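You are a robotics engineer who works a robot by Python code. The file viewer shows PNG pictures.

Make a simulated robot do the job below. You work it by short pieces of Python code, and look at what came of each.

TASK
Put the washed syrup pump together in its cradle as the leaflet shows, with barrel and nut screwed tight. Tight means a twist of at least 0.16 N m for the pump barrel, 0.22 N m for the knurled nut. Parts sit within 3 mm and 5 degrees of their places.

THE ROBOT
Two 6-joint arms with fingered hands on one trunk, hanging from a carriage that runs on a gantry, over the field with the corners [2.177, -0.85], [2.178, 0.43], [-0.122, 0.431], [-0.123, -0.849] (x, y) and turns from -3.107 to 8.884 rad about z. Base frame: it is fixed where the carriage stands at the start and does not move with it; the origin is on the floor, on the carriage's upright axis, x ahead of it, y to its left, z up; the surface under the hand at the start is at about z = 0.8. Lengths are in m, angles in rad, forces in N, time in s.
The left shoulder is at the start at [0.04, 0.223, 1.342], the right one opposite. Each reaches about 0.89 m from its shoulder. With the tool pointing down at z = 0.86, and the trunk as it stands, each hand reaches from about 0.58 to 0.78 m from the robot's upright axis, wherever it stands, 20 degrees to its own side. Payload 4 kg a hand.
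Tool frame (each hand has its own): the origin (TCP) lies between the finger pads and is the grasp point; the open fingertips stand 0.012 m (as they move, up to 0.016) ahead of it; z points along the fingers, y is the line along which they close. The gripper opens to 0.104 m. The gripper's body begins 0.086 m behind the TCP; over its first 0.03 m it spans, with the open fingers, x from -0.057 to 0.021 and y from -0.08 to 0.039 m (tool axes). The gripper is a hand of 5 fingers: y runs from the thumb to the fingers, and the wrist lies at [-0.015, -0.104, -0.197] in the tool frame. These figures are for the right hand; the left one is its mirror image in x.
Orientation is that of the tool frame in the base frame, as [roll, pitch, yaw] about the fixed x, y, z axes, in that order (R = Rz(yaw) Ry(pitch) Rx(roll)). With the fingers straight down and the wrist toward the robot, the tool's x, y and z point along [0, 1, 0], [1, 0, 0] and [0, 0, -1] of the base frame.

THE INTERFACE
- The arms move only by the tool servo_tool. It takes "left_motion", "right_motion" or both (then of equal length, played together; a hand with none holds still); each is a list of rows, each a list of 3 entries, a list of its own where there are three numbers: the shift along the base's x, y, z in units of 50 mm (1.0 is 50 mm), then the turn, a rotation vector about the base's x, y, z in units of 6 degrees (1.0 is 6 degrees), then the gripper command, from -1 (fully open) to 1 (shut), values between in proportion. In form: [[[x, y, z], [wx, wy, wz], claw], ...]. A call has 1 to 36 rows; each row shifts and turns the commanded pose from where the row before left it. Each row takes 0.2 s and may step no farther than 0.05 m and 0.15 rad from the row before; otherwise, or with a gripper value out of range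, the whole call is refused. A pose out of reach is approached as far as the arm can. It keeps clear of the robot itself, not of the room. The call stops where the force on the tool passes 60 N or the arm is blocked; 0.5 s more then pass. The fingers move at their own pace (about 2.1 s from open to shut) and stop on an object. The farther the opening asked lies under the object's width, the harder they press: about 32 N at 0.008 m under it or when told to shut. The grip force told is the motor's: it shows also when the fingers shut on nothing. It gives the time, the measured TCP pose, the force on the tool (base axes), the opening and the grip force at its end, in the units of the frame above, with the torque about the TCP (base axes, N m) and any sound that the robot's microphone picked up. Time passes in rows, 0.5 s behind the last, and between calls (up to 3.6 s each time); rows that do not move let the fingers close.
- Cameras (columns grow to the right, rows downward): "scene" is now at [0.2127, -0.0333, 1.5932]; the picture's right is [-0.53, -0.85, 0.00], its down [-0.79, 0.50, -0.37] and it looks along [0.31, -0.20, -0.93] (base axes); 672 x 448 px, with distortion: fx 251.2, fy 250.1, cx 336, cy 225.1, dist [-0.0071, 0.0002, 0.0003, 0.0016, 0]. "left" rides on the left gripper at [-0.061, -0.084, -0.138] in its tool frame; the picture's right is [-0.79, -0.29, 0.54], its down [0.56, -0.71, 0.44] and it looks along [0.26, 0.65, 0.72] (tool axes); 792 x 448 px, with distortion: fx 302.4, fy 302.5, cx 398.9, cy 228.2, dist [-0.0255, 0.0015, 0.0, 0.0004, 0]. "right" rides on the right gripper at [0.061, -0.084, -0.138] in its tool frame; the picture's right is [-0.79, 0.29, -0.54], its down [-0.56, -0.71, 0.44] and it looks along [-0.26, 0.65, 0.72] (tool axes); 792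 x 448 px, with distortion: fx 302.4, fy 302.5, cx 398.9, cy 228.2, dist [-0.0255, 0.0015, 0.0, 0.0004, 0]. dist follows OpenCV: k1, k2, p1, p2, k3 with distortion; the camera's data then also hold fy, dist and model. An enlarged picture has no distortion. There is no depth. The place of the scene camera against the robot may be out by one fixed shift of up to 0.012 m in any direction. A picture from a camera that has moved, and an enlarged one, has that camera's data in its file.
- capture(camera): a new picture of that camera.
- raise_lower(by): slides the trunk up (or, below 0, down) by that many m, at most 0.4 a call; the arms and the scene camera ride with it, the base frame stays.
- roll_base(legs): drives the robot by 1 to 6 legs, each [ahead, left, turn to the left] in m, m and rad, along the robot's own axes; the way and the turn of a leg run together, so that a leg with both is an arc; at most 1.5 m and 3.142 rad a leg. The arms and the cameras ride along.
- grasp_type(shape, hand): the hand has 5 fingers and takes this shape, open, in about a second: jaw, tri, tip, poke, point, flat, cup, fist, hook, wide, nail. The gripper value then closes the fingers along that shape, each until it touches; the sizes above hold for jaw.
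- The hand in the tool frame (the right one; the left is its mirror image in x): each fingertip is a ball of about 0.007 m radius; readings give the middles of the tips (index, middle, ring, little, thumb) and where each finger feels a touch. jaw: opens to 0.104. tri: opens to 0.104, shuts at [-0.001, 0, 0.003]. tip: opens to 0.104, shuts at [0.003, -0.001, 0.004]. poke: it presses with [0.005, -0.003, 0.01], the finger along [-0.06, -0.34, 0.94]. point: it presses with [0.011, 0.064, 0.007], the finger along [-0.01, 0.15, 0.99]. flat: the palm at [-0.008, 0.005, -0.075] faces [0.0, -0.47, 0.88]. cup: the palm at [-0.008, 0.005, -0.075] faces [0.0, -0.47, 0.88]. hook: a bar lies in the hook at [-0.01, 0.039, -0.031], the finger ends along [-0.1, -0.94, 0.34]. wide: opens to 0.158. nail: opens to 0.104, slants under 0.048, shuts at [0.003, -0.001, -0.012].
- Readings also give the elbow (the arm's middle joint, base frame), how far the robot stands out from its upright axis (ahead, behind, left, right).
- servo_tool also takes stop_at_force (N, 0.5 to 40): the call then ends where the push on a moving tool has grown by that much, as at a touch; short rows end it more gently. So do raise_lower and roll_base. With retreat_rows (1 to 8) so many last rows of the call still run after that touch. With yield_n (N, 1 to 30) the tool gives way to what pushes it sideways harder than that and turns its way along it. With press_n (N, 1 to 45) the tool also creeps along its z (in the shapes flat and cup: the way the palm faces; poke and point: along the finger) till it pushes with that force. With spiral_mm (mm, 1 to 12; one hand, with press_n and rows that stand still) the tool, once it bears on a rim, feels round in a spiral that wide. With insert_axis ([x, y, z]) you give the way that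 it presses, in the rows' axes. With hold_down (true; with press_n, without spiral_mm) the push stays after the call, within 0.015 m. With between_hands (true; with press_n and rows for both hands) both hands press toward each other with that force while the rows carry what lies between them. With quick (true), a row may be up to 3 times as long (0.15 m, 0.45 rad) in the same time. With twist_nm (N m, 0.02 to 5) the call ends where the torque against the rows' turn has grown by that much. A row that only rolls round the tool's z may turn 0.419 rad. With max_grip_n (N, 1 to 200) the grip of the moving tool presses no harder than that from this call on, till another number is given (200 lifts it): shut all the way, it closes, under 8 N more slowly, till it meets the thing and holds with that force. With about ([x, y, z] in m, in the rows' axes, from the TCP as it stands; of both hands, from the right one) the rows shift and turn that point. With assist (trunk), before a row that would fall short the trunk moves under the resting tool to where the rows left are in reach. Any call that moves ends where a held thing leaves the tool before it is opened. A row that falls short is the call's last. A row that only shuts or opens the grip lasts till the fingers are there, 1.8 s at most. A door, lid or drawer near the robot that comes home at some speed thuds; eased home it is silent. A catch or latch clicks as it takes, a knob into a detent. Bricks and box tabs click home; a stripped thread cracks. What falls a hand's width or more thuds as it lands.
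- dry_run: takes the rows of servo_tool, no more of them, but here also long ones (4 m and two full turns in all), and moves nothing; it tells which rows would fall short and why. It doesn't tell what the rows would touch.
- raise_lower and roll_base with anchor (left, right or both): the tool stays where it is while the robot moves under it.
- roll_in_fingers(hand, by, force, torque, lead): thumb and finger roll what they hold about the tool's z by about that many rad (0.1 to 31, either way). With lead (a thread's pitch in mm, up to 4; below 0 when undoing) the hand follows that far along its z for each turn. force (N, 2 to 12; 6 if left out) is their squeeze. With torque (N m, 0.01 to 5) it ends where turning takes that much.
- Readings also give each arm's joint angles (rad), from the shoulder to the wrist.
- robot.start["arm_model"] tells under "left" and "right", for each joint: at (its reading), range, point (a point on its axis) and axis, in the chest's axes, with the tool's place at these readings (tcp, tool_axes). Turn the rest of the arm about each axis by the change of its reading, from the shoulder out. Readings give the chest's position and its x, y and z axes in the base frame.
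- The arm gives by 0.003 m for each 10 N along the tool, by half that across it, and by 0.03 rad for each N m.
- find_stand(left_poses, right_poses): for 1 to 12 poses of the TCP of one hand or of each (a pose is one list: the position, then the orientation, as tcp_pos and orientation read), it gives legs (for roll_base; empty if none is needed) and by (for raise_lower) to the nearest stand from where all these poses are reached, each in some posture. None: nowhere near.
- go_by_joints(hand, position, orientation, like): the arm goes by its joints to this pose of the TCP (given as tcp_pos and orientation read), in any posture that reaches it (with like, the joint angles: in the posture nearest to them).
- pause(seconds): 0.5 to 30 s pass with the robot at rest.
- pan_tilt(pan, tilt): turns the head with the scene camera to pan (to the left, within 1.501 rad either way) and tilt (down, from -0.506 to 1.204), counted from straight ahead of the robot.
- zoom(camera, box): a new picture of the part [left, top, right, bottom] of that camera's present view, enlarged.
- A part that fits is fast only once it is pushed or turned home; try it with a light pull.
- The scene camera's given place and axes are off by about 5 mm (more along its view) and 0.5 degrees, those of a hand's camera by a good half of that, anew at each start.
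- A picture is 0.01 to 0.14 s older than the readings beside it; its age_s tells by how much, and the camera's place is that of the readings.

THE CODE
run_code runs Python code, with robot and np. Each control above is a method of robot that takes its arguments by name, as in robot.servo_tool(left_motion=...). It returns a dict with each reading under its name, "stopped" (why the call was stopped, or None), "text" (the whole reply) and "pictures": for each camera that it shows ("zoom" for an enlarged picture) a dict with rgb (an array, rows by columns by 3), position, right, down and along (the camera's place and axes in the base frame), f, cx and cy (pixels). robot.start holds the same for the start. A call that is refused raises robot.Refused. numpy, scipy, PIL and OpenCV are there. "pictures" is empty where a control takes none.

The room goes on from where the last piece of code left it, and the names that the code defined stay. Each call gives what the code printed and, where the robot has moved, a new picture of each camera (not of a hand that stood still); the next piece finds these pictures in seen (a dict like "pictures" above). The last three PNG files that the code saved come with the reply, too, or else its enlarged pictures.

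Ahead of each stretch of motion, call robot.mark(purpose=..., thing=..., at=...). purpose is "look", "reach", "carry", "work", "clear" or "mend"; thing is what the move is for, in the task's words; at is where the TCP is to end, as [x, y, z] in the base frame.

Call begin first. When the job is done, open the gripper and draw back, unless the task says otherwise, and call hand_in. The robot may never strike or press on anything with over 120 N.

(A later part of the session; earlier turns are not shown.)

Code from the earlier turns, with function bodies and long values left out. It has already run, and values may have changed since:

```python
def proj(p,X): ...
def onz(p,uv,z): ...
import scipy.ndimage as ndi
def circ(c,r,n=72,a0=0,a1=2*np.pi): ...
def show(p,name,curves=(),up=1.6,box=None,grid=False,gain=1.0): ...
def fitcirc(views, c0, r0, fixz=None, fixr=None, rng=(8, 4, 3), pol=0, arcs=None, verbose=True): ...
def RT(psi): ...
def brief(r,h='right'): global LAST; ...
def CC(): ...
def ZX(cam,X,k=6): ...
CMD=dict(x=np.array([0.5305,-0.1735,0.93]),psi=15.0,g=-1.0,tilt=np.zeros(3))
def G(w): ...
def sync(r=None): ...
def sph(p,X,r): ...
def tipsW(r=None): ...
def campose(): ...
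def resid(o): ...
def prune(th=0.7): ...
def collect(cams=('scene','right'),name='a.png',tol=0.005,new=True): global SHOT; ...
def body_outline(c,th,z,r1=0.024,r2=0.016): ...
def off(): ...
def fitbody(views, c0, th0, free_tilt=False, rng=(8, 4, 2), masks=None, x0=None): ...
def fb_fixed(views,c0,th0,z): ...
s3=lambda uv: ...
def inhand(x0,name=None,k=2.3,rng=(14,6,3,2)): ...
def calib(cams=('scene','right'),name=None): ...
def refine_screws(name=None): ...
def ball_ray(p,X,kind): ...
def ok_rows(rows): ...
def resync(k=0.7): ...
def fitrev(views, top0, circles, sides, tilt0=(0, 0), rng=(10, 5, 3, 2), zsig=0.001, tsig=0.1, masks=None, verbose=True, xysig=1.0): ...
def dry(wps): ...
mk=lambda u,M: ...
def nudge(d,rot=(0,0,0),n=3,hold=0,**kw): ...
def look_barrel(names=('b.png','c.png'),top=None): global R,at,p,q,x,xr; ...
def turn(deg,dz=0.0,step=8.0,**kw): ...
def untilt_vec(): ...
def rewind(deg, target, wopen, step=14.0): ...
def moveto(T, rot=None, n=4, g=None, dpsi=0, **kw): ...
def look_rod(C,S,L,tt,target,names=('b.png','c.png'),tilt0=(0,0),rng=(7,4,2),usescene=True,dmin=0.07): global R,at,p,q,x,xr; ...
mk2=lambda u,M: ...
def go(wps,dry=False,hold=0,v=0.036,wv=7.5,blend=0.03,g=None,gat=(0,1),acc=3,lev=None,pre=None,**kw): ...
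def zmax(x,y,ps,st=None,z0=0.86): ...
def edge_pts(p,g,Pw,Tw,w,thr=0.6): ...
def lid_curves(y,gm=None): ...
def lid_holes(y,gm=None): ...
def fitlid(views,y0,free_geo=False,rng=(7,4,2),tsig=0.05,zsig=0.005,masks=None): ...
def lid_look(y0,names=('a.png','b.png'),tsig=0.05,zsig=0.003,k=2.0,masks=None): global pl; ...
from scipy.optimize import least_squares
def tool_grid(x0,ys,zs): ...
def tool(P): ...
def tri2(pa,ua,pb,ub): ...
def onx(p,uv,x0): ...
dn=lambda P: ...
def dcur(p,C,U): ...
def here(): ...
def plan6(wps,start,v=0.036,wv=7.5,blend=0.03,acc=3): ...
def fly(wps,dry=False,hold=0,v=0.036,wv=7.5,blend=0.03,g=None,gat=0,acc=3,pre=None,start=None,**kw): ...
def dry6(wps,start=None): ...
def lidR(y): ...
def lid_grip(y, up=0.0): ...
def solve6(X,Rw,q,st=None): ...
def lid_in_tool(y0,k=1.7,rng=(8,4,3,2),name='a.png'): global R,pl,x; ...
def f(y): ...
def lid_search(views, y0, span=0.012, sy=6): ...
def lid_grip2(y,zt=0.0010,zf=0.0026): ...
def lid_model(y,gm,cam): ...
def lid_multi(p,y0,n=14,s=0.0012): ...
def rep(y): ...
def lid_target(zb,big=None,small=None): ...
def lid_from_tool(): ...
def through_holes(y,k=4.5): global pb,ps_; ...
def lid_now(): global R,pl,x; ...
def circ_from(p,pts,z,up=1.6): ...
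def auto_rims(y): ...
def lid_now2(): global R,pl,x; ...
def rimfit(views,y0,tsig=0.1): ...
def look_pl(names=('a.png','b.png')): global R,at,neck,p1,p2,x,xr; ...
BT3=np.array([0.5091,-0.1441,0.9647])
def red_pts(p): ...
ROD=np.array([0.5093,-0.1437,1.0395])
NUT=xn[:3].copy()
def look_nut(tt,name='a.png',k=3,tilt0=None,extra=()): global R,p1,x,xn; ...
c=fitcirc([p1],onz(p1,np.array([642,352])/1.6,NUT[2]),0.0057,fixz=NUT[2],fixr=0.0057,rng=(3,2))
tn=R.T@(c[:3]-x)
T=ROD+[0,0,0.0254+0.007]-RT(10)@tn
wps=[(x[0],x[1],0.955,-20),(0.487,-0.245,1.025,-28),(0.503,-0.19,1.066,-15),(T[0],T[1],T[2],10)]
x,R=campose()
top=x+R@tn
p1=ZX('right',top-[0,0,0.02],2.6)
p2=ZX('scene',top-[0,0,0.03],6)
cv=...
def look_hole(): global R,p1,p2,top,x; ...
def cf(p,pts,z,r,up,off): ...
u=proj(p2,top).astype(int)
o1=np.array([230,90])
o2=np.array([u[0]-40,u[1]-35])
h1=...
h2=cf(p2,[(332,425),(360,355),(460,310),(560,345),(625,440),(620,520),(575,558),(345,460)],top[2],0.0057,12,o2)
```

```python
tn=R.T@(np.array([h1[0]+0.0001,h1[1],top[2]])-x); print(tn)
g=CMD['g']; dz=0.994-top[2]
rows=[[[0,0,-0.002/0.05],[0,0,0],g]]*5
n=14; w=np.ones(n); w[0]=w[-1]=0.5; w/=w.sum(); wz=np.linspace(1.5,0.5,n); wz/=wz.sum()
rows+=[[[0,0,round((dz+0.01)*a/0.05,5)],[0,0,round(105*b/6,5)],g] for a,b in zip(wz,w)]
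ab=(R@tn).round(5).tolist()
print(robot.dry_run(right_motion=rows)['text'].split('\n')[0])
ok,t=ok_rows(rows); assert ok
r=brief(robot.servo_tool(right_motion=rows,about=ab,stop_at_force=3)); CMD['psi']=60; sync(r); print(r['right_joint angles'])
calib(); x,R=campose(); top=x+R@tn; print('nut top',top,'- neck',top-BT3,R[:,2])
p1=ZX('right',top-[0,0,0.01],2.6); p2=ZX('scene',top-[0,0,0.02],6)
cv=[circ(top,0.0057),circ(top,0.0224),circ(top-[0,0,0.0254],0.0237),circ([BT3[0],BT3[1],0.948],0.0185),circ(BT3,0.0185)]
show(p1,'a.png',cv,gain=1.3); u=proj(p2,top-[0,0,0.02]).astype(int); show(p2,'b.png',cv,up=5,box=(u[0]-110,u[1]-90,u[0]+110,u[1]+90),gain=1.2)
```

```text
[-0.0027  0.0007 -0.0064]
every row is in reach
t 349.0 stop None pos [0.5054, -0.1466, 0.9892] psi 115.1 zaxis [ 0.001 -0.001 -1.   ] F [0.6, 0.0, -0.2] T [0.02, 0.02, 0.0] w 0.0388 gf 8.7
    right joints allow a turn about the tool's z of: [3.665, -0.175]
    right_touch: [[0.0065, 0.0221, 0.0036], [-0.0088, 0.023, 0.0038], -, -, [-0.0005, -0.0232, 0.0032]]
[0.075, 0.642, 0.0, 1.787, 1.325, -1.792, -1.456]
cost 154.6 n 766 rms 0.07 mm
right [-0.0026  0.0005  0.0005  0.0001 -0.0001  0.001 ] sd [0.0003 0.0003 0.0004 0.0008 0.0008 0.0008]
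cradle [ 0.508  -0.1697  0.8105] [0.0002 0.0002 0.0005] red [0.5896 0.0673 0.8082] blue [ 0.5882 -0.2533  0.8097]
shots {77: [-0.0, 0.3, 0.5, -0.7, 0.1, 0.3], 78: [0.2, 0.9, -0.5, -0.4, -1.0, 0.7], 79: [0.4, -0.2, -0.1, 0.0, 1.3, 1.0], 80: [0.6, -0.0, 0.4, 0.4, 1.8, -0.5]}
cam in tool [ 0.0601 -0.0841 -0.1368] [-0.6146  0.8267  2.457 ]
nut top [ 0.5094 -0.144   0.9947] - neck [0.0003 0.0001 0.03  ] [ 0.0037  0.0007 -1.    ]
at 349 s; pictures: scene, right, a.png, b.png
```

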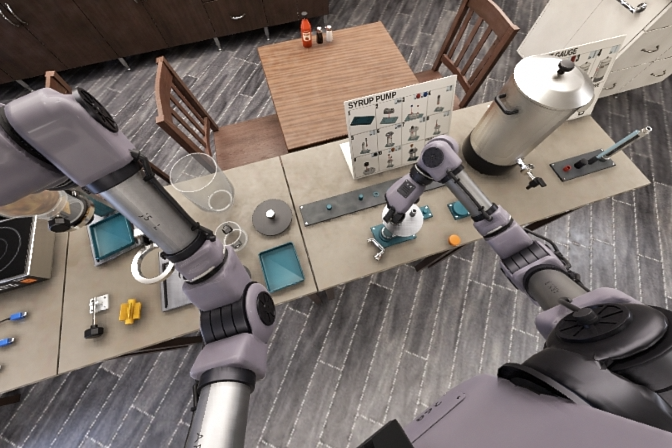

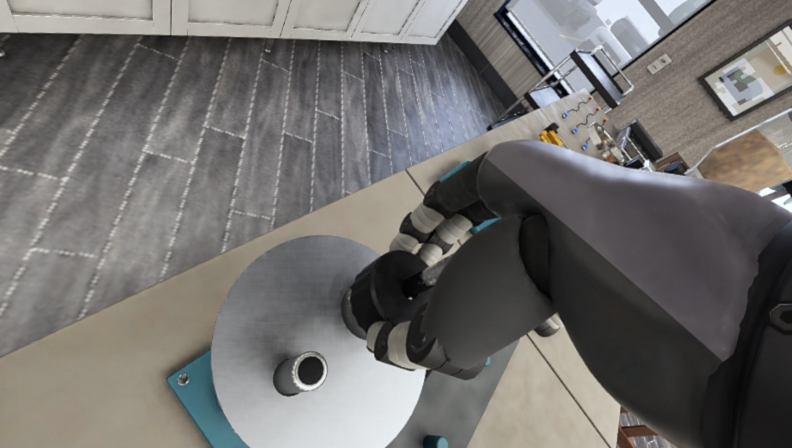

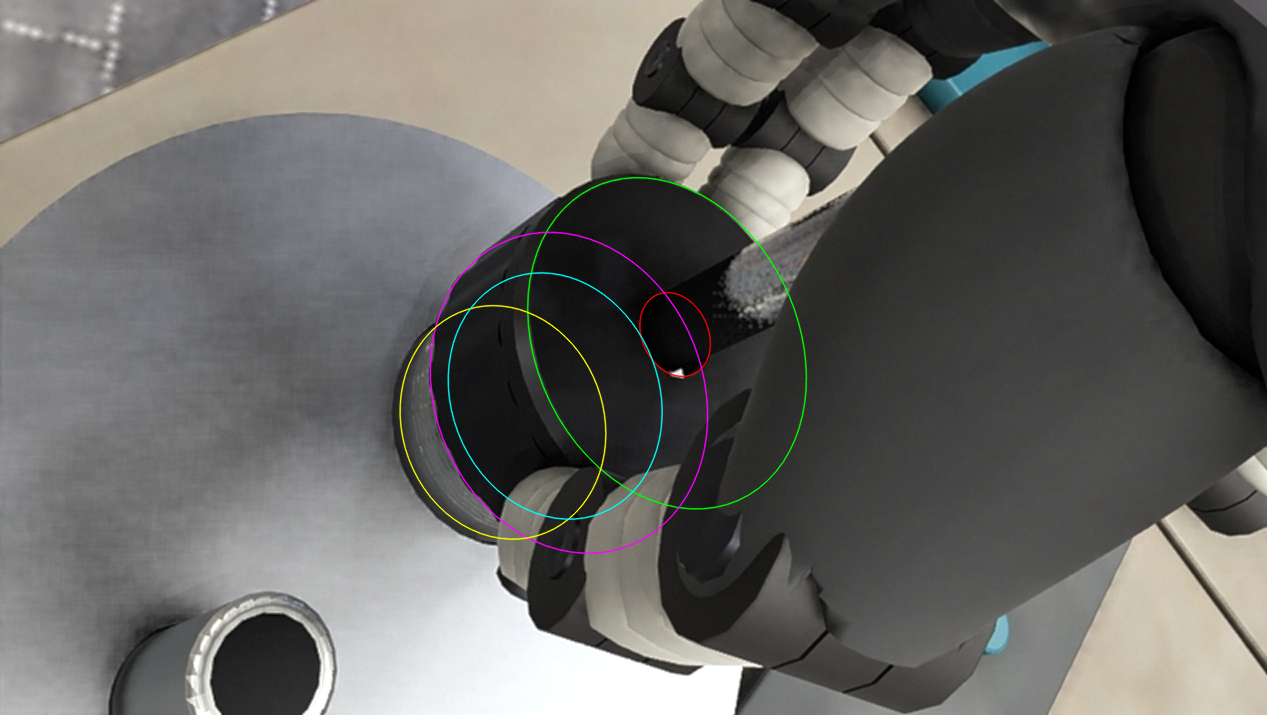

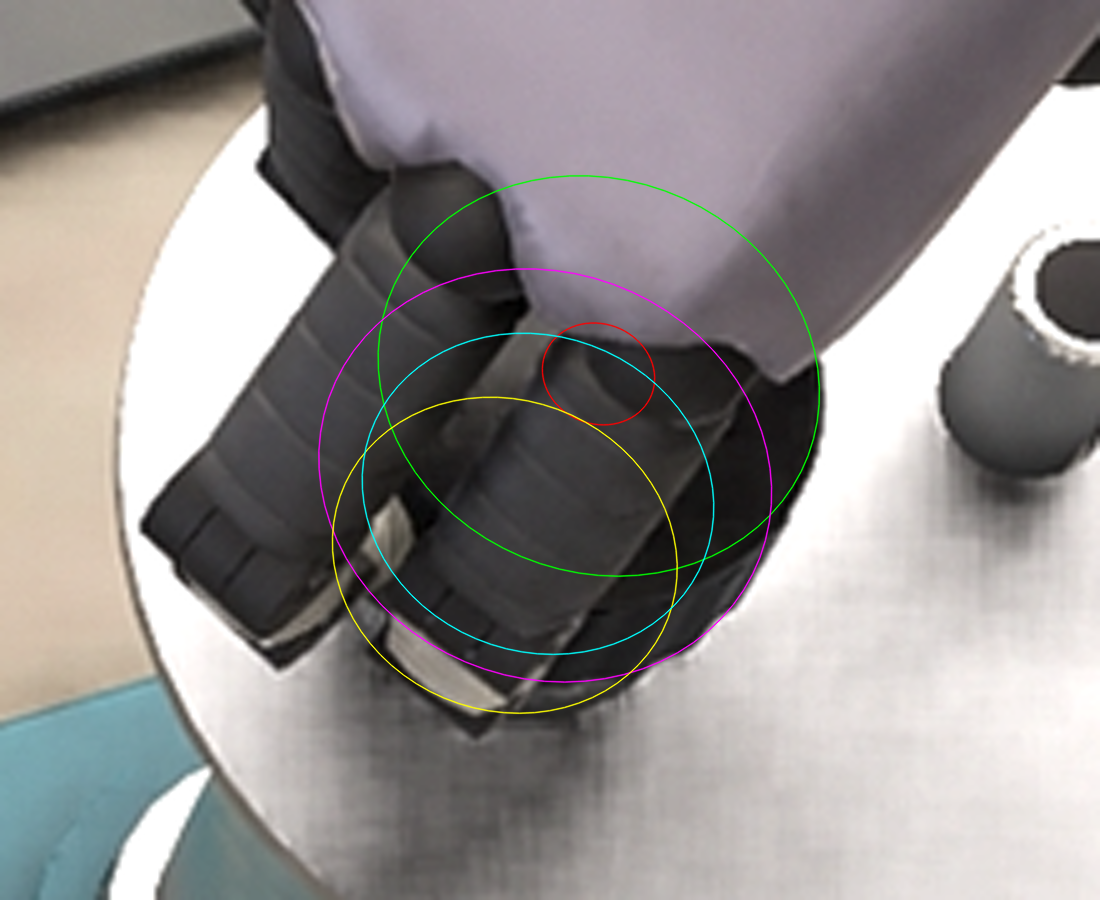

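```python
r=nudge([-0.0002,0,-0.022],n=9,stop_at_force=3)
def nut_state(name='a.png'):
    global x,R,top,p1
    calib(); x,R=campose(); top=x+R@tn; print('TCP',x,'nut top (if unslipped)',top,'- neck',top-BT3,R[:,2])
    p1=ZX('right',top-[0,0,0.01],2.6)
    show(p1,name,[circ(top,0.0057),circ(top,0.0224),circ(top-[0,0,0.0254],0.0237),circ([BT3[0],BT3[1],0.948],0.0192)],gain=1.5)
nut_state()
```

```text
t 351.3 stop stopped in row 9 (right hand): the force on the tool changed by as much as was asked; the commanded pose now lies on the row's line, as far along as the tool got pos [0.5055, -0.1446, 0.9716] psi 115.0 zaxis [ 0.002 -0.001 -1.   ] F [-0.2, -0.3, 1.0] T [0.04, 0.04, 0.03] w 0.0388 gf 9.0
    right joints allow a turn about the tool's z of: [3.665, -0.175] | stopped in row 9 (right hand): the force on the tool changed by as much as was asked; the commanded pose now lies on the row's line, as far along as the tool got
    right_touch: [[0.0056, 0.0224, 0.0038], [-0.0089, 0.0229, 0.0039], -, -, [-0.0001, -0.0237, 0.0026]]
cost 155.4 n 772 rms 0.07 mm
right [-0.0026  0.0005  0.0005  0.0001 -0.0001  0.001 ] sd [0.0003 0.0003 0.0004 0.0008 0.0008 0.0008]
cradle [ 0.508  -0.1697  0.8105] [0.0002 0.0002 0.0005] red [0.5896 0.0673 0.8082] blue [ 0.5882 -0.2533  0.8097]
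shots {78: [0.1, 0.9, -0.5, -0.4, -1.0, 0.7], 79: [0.4, -0.2, -0.1, 0.0, 1.3, 1.0], 80: [0.6, -0.0, 0.4, 0.5, 1.8, -0.5], 81: [0.1, 0.1, 0.0, -0.1, 0.2, -0.2]}
cam in tool [ 0.0608 -0.0847 -0.138 ] [-0.6111  0.8279  2.4581]
TCP [ 0.5064 -0.1456  0.9715] nut top (if unslipped) [ 0.5085 -0.1438  0.9779] - neck [-0.0006  0.0003  0.0132] [ 0.0024 -0.0013 -1.    ]
at 351 s; pictures: scene, right, a.png
```

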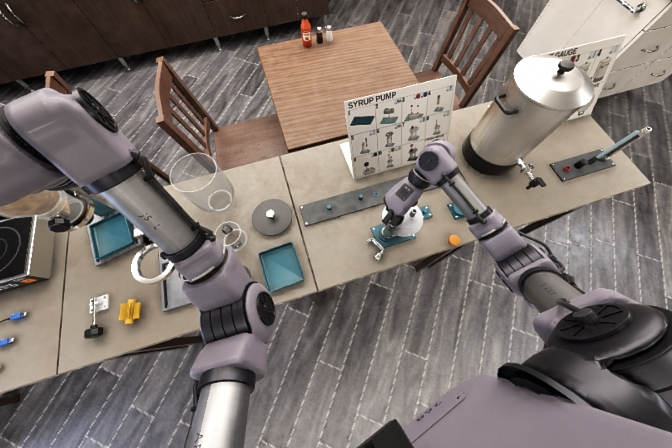

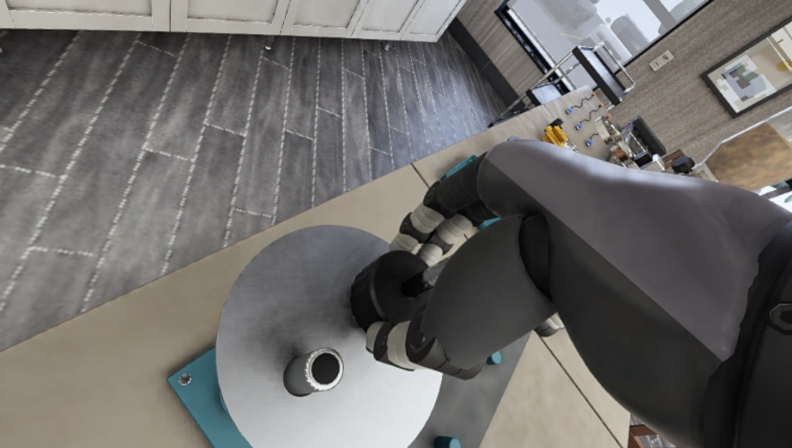

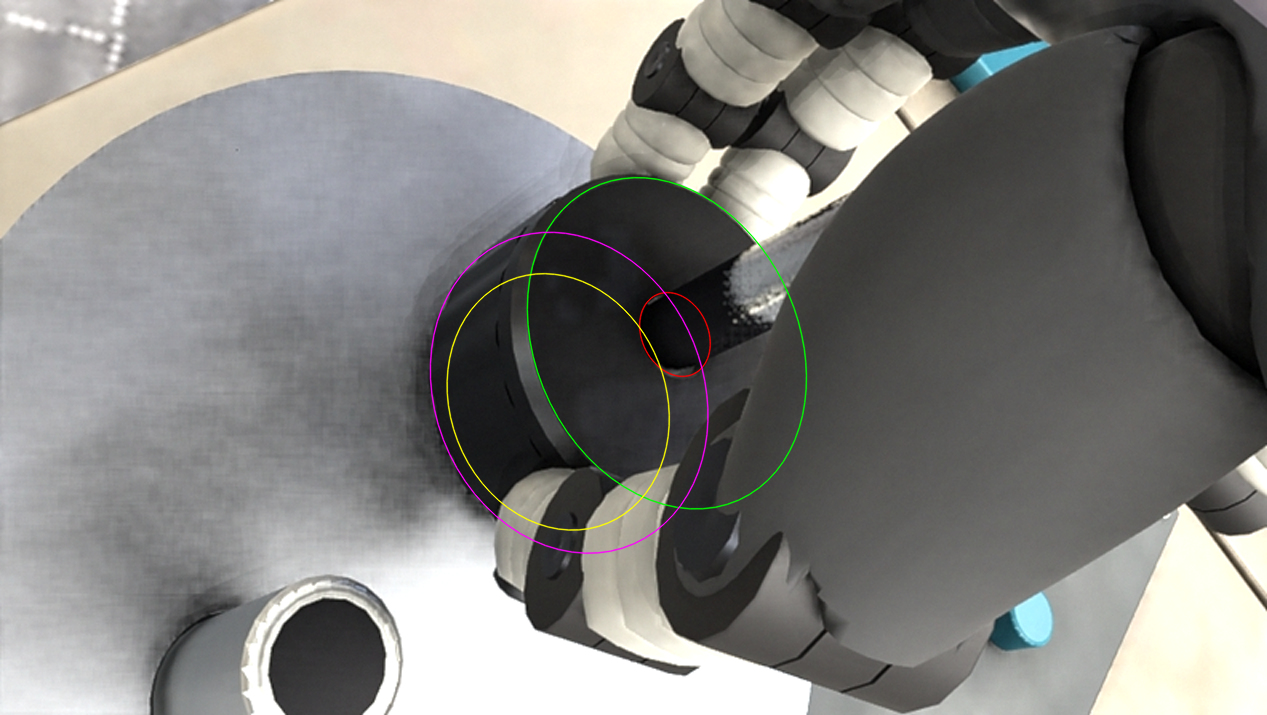

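```python
robot.mark(purpose="work",thing="knurled nut",at=[0.508,-0.144,0.967])
ab=R@tn; ab[2]=0
r=turn(-202,step=8,press_n=3,insert_axis=[0,0,-1],twist_nm=0.1,about=ab.round(5).tolist(),max_grip_n=16)
nut_state()
```

```text
t 357.3 stop None pos [0.5103, -0.1431, 0.9706] psi -87.0 zaxis [ 0.    -0.007 -1.   ] F [0.7, -2.8, 1.8] T [-0.08, -0.03, 0.06] w 0.0366 gf 16.1
    right joints allow a turn about the tool's z of: [0.175, -3.665]
    right_touch: [[0.0063, 0.0221, 0.004], [-0.0092, 0.0224, 0.0037], -, -, [-0.0004, -0.0226, 0.004]]
cost 156.1 n 777 rms 0.07 mm
right [-0.0026  0.0005  0.0005  0.0001 -0.0001  0.001 ] sd [0.0003 0.0003 0.0004 0.0008 0.0008 0.0008]
cradle [ 0.508  -0.1697  0.8105] [0.0002 0.0002 0.0005] red [0.5896 0.0673 0.8082] blue [ 0.5882 -0.2533  0.8097]
shots {79: [0.4, -0.2, -0.1, 0.0, 1.3, 1.0], 80: [0.6, -0.0, 0.4, 0.4, 1.8, -0.5], 81: [0.1, 0.1, 0.0, -0.1, 0.2, -0.2], 82: [0.2, -0.3, 0.2, 0.9, 0.6, 0.1]}
cam in tool [ 0.0626 -0.0851 -0.1375] [-0.611   0.8279  2.4564]
TCP [ 0.5118 -0.1422  0.9702] nut top (if unslipped) [ 0.5092 -0.143   0.9766] - neck [0.0001 0.0011 0.0119] [ 0.0003 -0.0072 -1.    ]
at 357 s; pictures: scene, right, a.png
```

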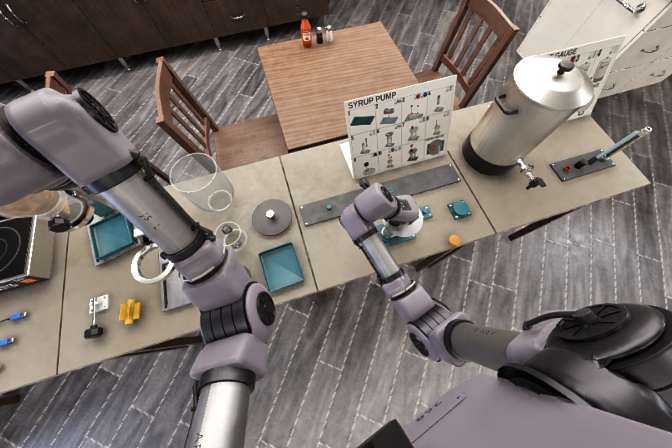

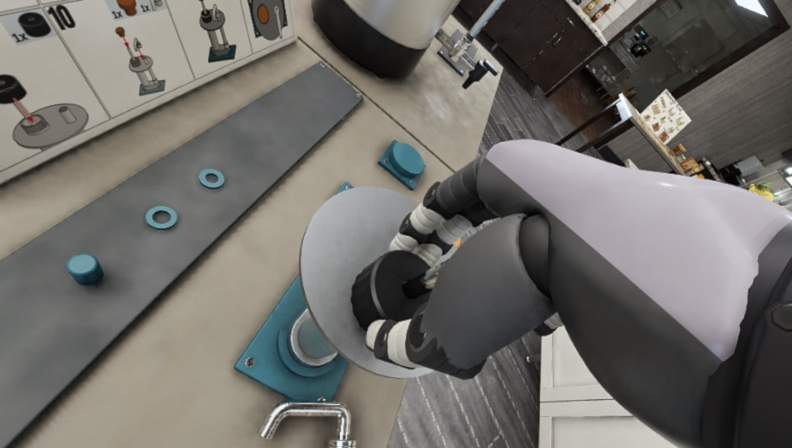

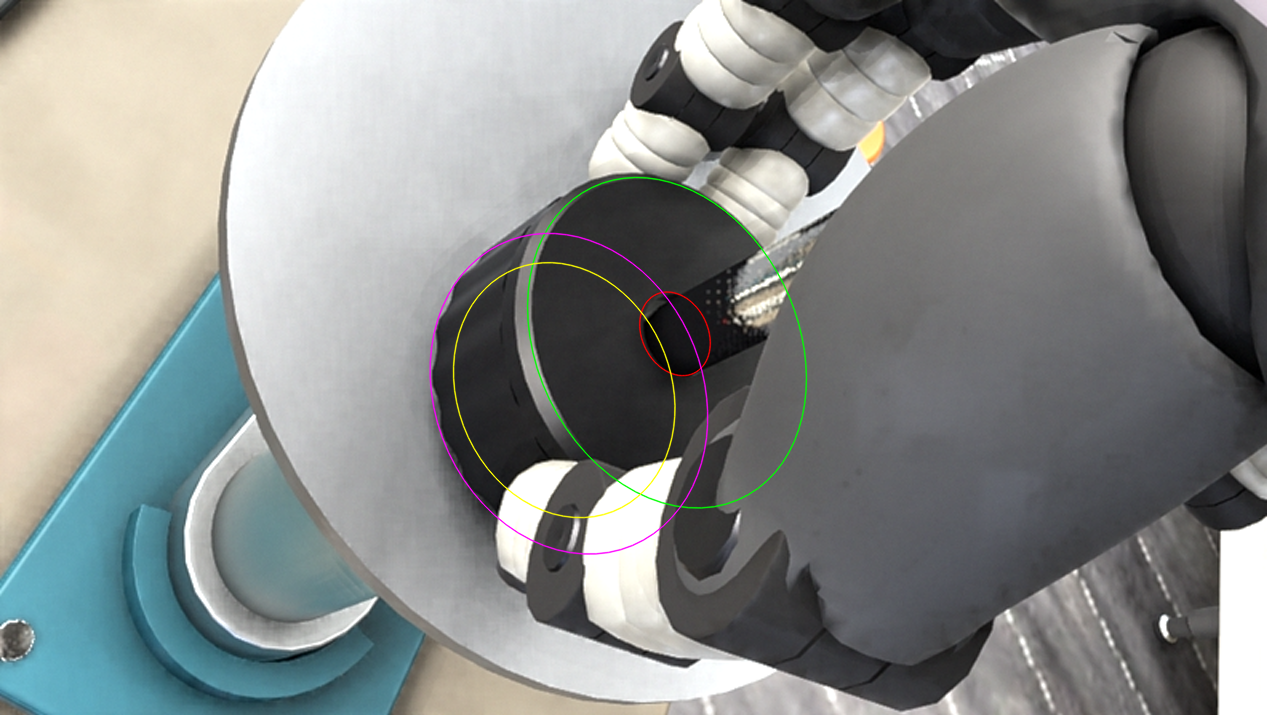

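```python
def rewind2(deg,z,wopen=0.053,step=14.0):
    x,R=here(); g=G(wopen); tv=untilt_vec()*0.8; ax=np.array([BT3[0],BT3[1],z]); d=ax-x
    rows=[[[0,0,0],[0,0,0],g],[(d/0.05).round(5).tolist(),(tv/6).round(5).tolist(),g]]
    n=int(np.ceil(abs(deg)/step))+1; w=np.ones(n); w[0]=w[-1]=0.5; w/=w.sum()
    rows+=[[[0,0,0],[0,0,round(deg*k/6,5)],g] for k in w]
    ok,t=ok_rows(rows); assert ok,t
    try: r=robot.servo_tool(right_motion=rows)
    except robot.Refused as ex:
        print('refused',ex); n=int(np.ceil(abs(deg)/8.2))+1; w=np.ones(n); w[0]=w[-1]=0.5; w/=w.sum()
        r=robot.servo_tool(right_motion=rows[:2]+[[[0,0,0],[0,0,round(deg*k/6,5)],g] for k in w])
    brief(r); CMD['g']=g; CMD['psi']+=deg; sync(r); return r
def close_on_nut(z,force=16):
    calib(); x,R=campose(); T=np.array([BT3[0],BT3[1],z])-R@[-0.0015,0.0005,0]; d=T-x; print('to centre mm',(d*1000).round(1)); g=G(0.015)
    rows=[[(d/0.05).round(5).tolist(),(untilt_vec()*0.7/6).round(5).tolist(),G(0.048)],[[0,0,0],[0,0,0],g]]
    r=brief(robot.servo_tool(right_motion=rows,max_grip_n=force)); CMD['g']=g; sync(r); return r
r=rewind2(200,0.970)
r=close_on_nut(0.970)
tn=np.array([-0.0015,0.0005,-0.0066]); nut_state()
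```

```text
t 362.8 stop None pos [0.5079, -0.1433, 0.9692] psi 113.1 zaxis [ 0.003 -0.002 -1.   ] F [-0.7, -0.3, 0.1] T [-0.03, 0.03, -0.04] w 0.0532 gf 0.0
    right joints allow a turn about the tool's z of: [3.665, -0.175]
cost 157.4 n 783 rms 0.07 mm
right [-0.0026  0.0005  0.0005  0.0001 -0.      0.001 ] sd [0.0003 0.0003 0.0004 0.0008 0.0008 0.0008]
cradle [ 0.508  -0.1697  0.8105] [0.0002 0.0002 0.0005] red [0.5896 0.0672 0.8082] blue [ 0.5882 -0.2533  0.8097]
shots {80: [0.6, -0.0, 0.4, 0.4, 1.7, -0.5], 81: [0.1, 0.1, -0.0, -0.2, 0.1, -0.2], 82: [0.2, -0.3, 0.2, 0.9, 0.6, 0.2], 83: [0.5, -0.0, 0.3, 0.4, 1.3, -0.4]}
cam in tool [ 0.0604 -0.0861 -0.1378] [-0.6096  0.8318  2.4588]
to centre mm [-1.6 -0.6  0.9]
t 364.3 stop None pos [0.5076, -0.1444, 0.9705] psi 113.1 zaxis [ 0.    -0.001 -1.   ] F [-0.2, 1.9, -0.7] T [-0.01, -0.02, 0.0] w 0.0404 gf 16.1
    right joints allow a turn about the tool's z of: [3.665, -0.175]
    right_touch: [[0.0061, 0.0236, 0.0041], [-0.0073, 0.023, 0.004], -, -, [0.0003, -0.0221, 0.0031]]
cost 158.1 n 789 rms 0.07 mm
right [-0.0026  0.0005  0.0005  0.0001 -0.      0.001 ] sd [0.0003 0.0003 0.0004 0.0008 0.0008 0.0008]
cradle [ 0.508  -0.1697  0.8105] [0.0002 0.0001 0.0005] red [0.5896 0.0672 0.8082] blue [ 0.5882 -0.2533  0.8097]
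shots {81: [0.1, 0.1, -0.0, -0.2, 0.1, -0.2], 82: [0.2, -0.3, 0.2, 0.9, 0.6, 0.2], 83: [0.5, -0.0, 0.3, 0.4, 1.3, -0.4], 84: [0.1, 0.2, -0.0, -0.3, 0.1, -0.3]}
cam in tool [ 0.0615 -0.0845 -0.1375] [-0.6119  0.83    2.4567]
TCP [ 0.5077 -0.1453  0.9701] nut top (if unslipped) [ 0.5089 -0.1442  0.9767] - neck [-0.0002 -0.0001  0.012 ] [ 0.0001  0.0005 -1.    ]
at 364 s; pictures: scene, right, a.png
```

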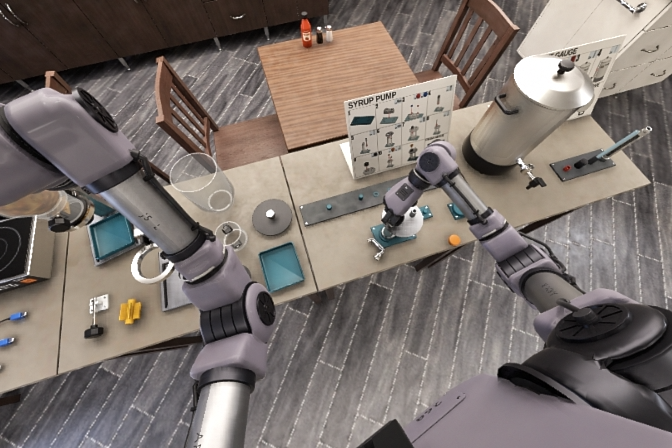

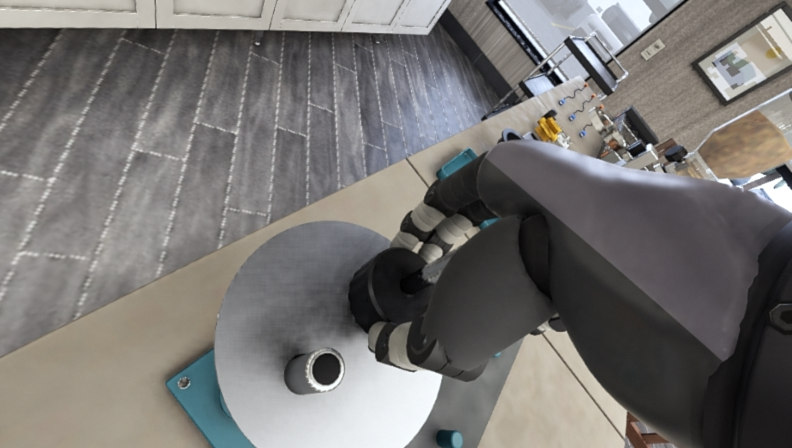

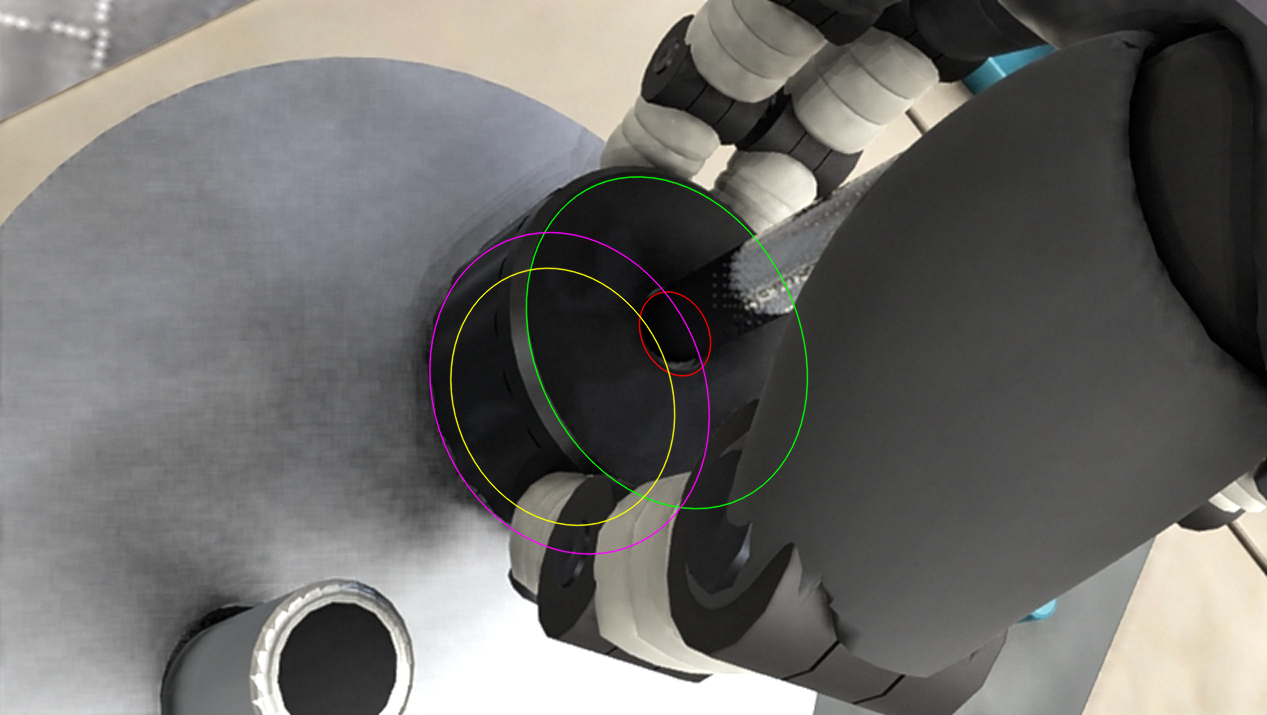

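```python
tn=np.array([-0.001,0.001,-0.0066]); ab=R@tn; ab[2]=0
r=turn(-202,step=8,press_n=3,insert_axis=[0,0,-1],twist_nm=0.1,about=ab.round(5).tolist())
nut_state()
```

```text
t 370.0 stop None pos [0.5103, -0.1437, 0.9696] psi -89.1 zaxis [-0.001  0.004 -1.   ] F [-0.4, -3.0, 1.2] T [-0.02, -0.01, 0.09] w 0.0393 gf 15.9
    right joints allow a turn about the tool's z of: [0.175, -3.84]
    right_touch: [[0.0056, 0.0233, 0.0037], [-0.0076, 0.0231, 0.0038], -, -, [0.0006, -0.0227, 0.0026]]
cost 158.9 n 794 rms 0.07 mm
right [-0.0026  0.0005  0.0005  0.0001 -0.0001  0.001 ] sd [0.0003 0.0003 0.0004 0.0008 0.0008 0.0008]
cradle [ 0.508  -0.1697  0.8105] [0.0002 0.0001 0.0005] red [0.5896 0.0672 0.8082] blue [ 0.5882 -0.2533  0.8097]
shots {82: [0.2, -0.3, 0.2, 0.9, 0.7, 0.1], 83: [0.5, -0.0, 0.4, 0.4, 1.3, -0.4], 84: [0.1, 0.1, -0.0, -0.3, 0.2, -0.3], 85: [-0.4, -0.1, -0.2, -0.1, -1.1, 0.4]}
cam in tool [ 0.059  -0.0845 -0.1362] [-0.6116  0.8313  2.4583]
TCP [ 0.5089 -0.1428  0.9677] nut top (if unslipped) [ 0.5079 -0.1438  0.9743] - neck [-0.0012  0.0003  0.0096] [ 0.0012  0.0022 -1.    ]
at 370 s; pictures: scene, right, a.png
```

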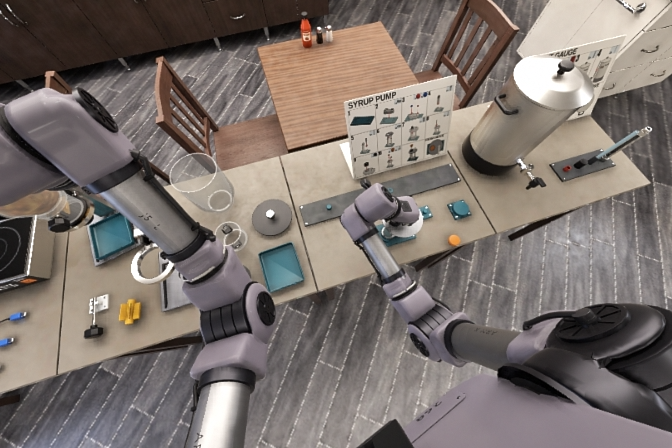

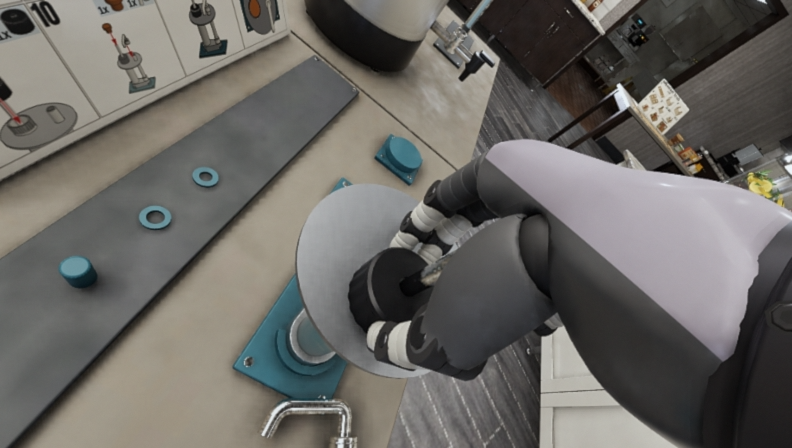

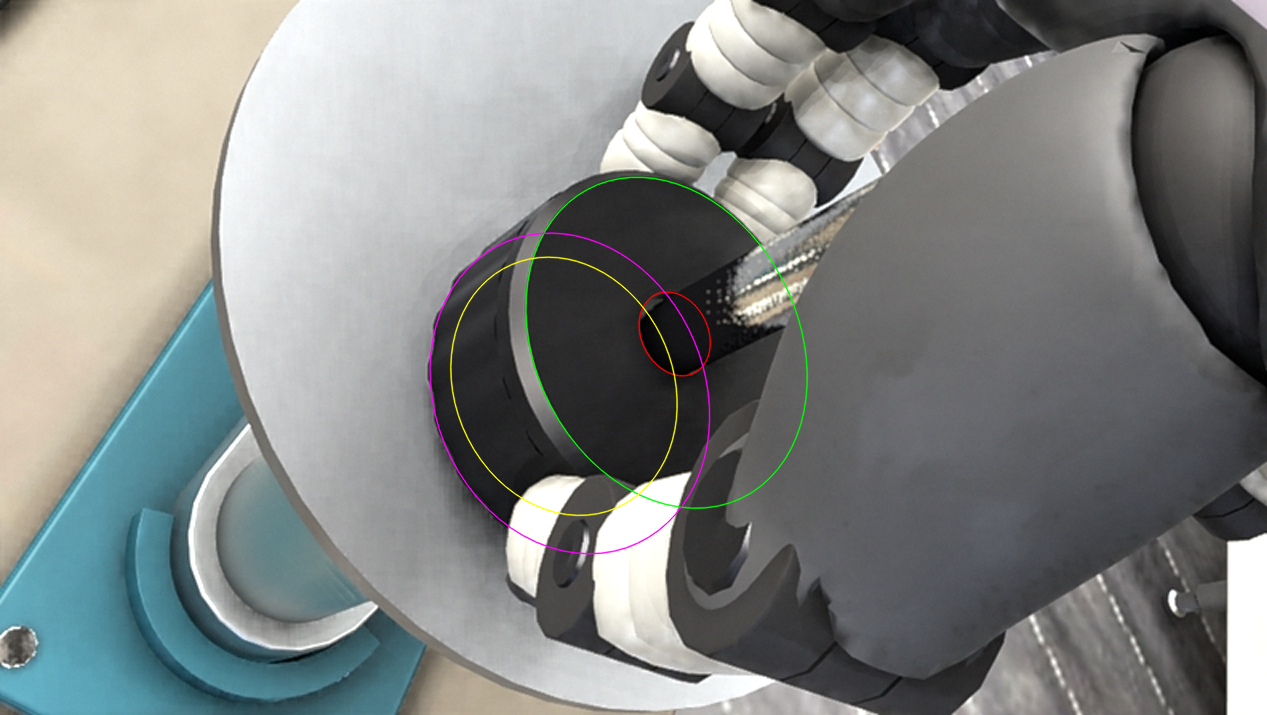

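```python
r=rewind2(200,0.968)
r=close_on_nut(0.968,force=30)
calib(); x,R=campose(); ab=BT3-x; ab[2]=0; print(ab)
r=turn(-200,step=6,press_n=3,insert_axis=[0,0,-1],twist_nm=0.12,about=ab.round(5).tolist())
tn=np.array([-0.0012,0.0008,-0.0064]); nut_state()
```

```text
t 374.9 stop None pos [0.5088, -0.1439, 0.967] psi 110.9 zaxis [-0.002  0.002 -1.   ] F [-0.2, -1.1, 0.3] T [-0.01, 0.03, -0.01] w 0.0533 gf 0.1
    right joints allow a turn about the tool's z of: [3.665, -0.349]
cost 159.6 n 800 rms 0.07 mm
right [-0.0026  0.0005  0.0005  0.0001 -0.      0.001 ] sd [0.0003 0.0003 0.0004 0.0008 0.0008 0.0008]
cradle [ 0.508  -0.1697  0.8104] [0.0002 0.0001 0.0005] red [0.5896 0.0672 0.8082] blue [ 0.5882 -0.2533  0.8097]
shots {83: [0.4, -0.0, 0.3, 0.4, 1.3, -0.3], 84: [0.1, 0.1, -0.0, -0.3, 0.1, -0.3], 85: [-0.4, -0.1, -0.2, -0.0, -1.1, 0.5], 86: [0.3, 0.1, 0.2, 0.1, 0.9, -0.4]}
cam in tool [ 0.0612 -0.0841 -0.1391] [-0.6128  0.8272  2.4572]
to centre mm [-1.5 -1.1 -0.2]
t 376.4 stop None pos [0.5077, -0.1445, 0.9657] psi 110.8 zaxis [ 0.005 -0.005 -1.   ] F [0.5, -1.2, 0.2] T [-0.05, -0.01, -0.01] w 0.036 gf 29.8
    right joints allow a turn about the tool's z of: [3.665, -0.349]
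    right_touch: [[0.0069, 0.0233, 0.0039], [-0.0088, 0.0239, 0.0027], -, -, [-0.0004, -0.0219, 0.0035]]
cost 160.0 n 806 rms 0.07 mm
right [-0.0026  0.0005  0.0005  0.0001 -0.      0.001 ] sd [0.0003 0.0003 0.0004 0.0008 0.0008 0.0008]
cradle [ 0.508  -0.1697  0.8104] [0.0002 0.0001 0.0005] red [0.5896 0.0672 0.8082] blue [ 0.5882 -0.2533  0.8097]
shots {84: [0.1, 0.1, -0.0, -0.3, 0.1, -0.2], 85: [-0.4, -0.1, -0.2, -0.0, -1.1, 0.5], 86: [0.3, 0.0, 0.2, 0.1, 0.9, -0.4], 87: [0.1, 0.2, -0.1, -0.4, 0.1, -0.3]}
cam in tool [ 0.0617 -0.0848 -0.1387] [-0.6133  0.8302  2.4576]
[0.0012 0.0016 0.    ]
t 383.9 stop None pos [0.5101, -0.143, 0.9655] psi -89.0 zaxis [ 0.001  0.007 -1.   ] F [-2.7, 0.7, 1.9] T [0.02, -0.01, 0.05] w 0.0348 gf 29.8
    right joints allow a turn about the tool's z of: [0.175, -3.84]
    right_touch: [[0.0067, 0.0234, 0.0043], [-0.0092, 0.0231, 0.0043], -, -, [0.0004, -0.0224, 0.0026]]
cost 160.6 n 812 rms 0.07 mm
right [-0.0026  0.0005  0.0005  0.0002 -0.0001  0.001 ] sd [0.0003 0.0003 0.0004 0.0007 0.0008 0.0008]
cradle [ 0.5079 -0.1697  0.8105] [0.0001 0.0001 0.0005] red [0.5896 0.0672 0.8082] blue [ 0.5881 -0.2533  0.8097]
shots {85: [-0.4, -0.1, -0.2, -0.1, -1.1, 0.4], 86: [0.3, 0.0, 0.2, 0.1, 0.9, -0.4], 87: [0.1, 0.2, -0.0, -0.4, 0.1, -0.3], 88: [-0.3, -0.3, 0.0, 0.7, -0.5, 0.6]}
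cam in tool [ 0.0601 -0.0842 -0.1389] [-0.6076  0.8269  2.458 ]
TCP [ 0.5101 -0.1425  0.966 ] nut top (if unslipped) [ 0.5089 -0.1434  0.9724] - neck [-0.0002  0.0007  0.0077] [ 0.0041  0.0083 -1.    ]
at 384 s; pictures: scene, right, a.png
```

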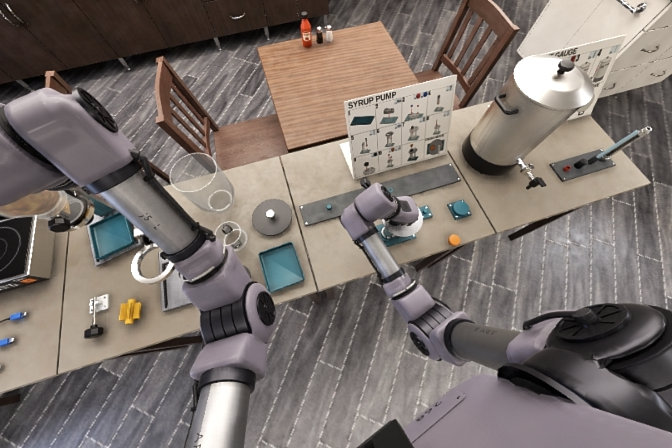

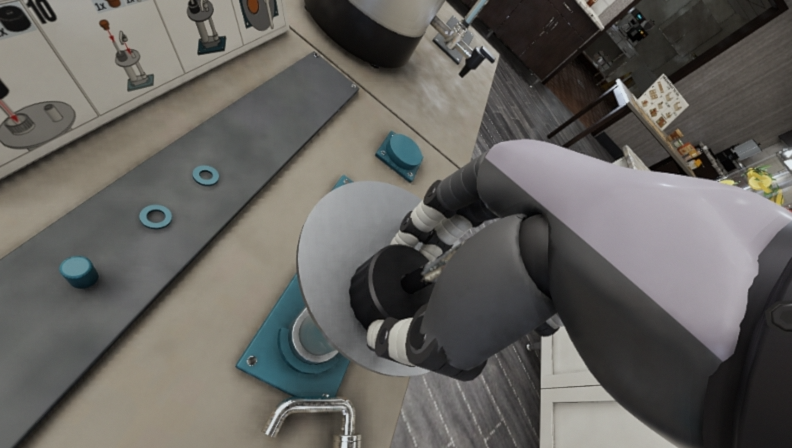

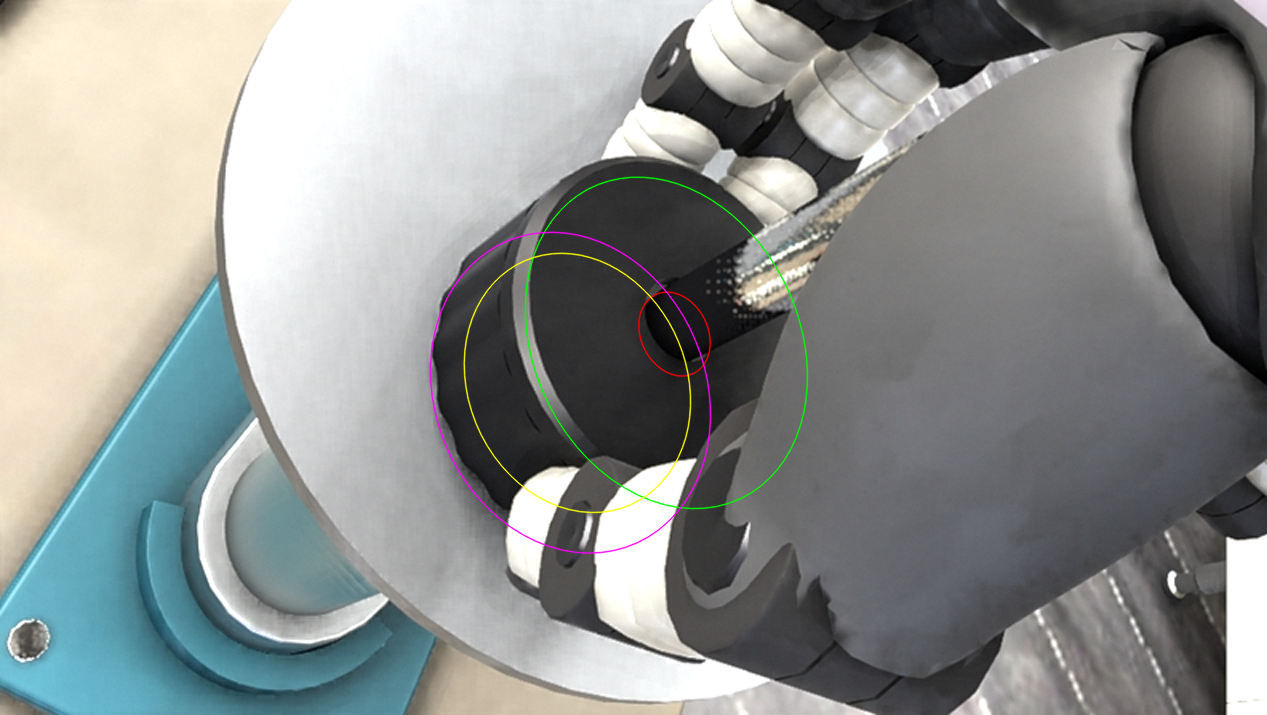

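```python
def nut_height(name='a.png'):
    global p1
    x,R=campose(); p1=ZX('right',np.array([0.509,-0.152,0.96]),2.2); p2=ZX('scene',np.array([0.509,-0.16,0.95]),6)
    yl=rimfit([p1,p2],[0.509,-0.17,0.9479,-90,0,0],tsig=0.002)
    g=ndi.gaussian_filter(np.asarray(p1['rgb']).astype(float),(1,1,0)); cam=np.array(p1['position']); c=np.array([BT3[0],BT3[1],0.974]); a0=np.arctan2(cam[1]-c[1],cam[0]-c[0])
    A=a0+np.radians(np.linspace(-135,5,60)); A2=a0+np.radians(np.linspace(-190,-100,40)); out=[]
    def model(c):
        P=[c+np.stack([0.0224*np.cos(A),0.0224*np.sin(A),0*A],1),c+np.stack([0.0237*np.cos(A2),0.0237*np.sin(A2),0*A2-0.0012],1)]; AA=np.concatenate([A,A2]); return np.vstack(P),np.stack([-np.sin(AA),np.cos(AA),0*AA],1)
    best=None
    for dz in np.linspace(-0.003,0.004,8):
        for dx in(-0.001,0,0.001):
            for dy in(-0.001,0,0.001):
                cc=c+[dx,dy,dz]
                for w in(3,2):
                    Pw,Tw=model(cc); ok,q_,n_,u_=edge_pts(p1,g,Pw,Tw,w,0.5)
                    if ok.sum()<10: break
                    so=least_squares(lambda z:np.concatenate([((proj(p1,model(z)[0][ok])-q_[ok])*n_[ok]).sum(1),(z[:2]-c[:2])/0.0005]),cc,loss='cauchy',x_scale=1e-3); cc=so.x
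                sc=np.exp(-so.fun[:-2]**2/0.5).sum()
                if best is None or sc>best[0]: best=(sc,cc)
    c=best[1]; print('nut top',c.round(4),'score %.0f'%best[0],'over lid',round(c[2]-yl[2],4))
    show(p1,name,[circ(c,0.0224),circ(c,0.0057),circ(c-[0,0,0.0254],0.0237),lid_curves(yl)[0]],gain=1.5); return c
c=nut_height()
```

```text
lid [ 0.5083 -0.1689  0.9485] [0.03 0.04]
nut top [ 0.5101 -0.1442  0.9749] score 67 over lid 0.0264
at 384 s; pictures: a.png
```

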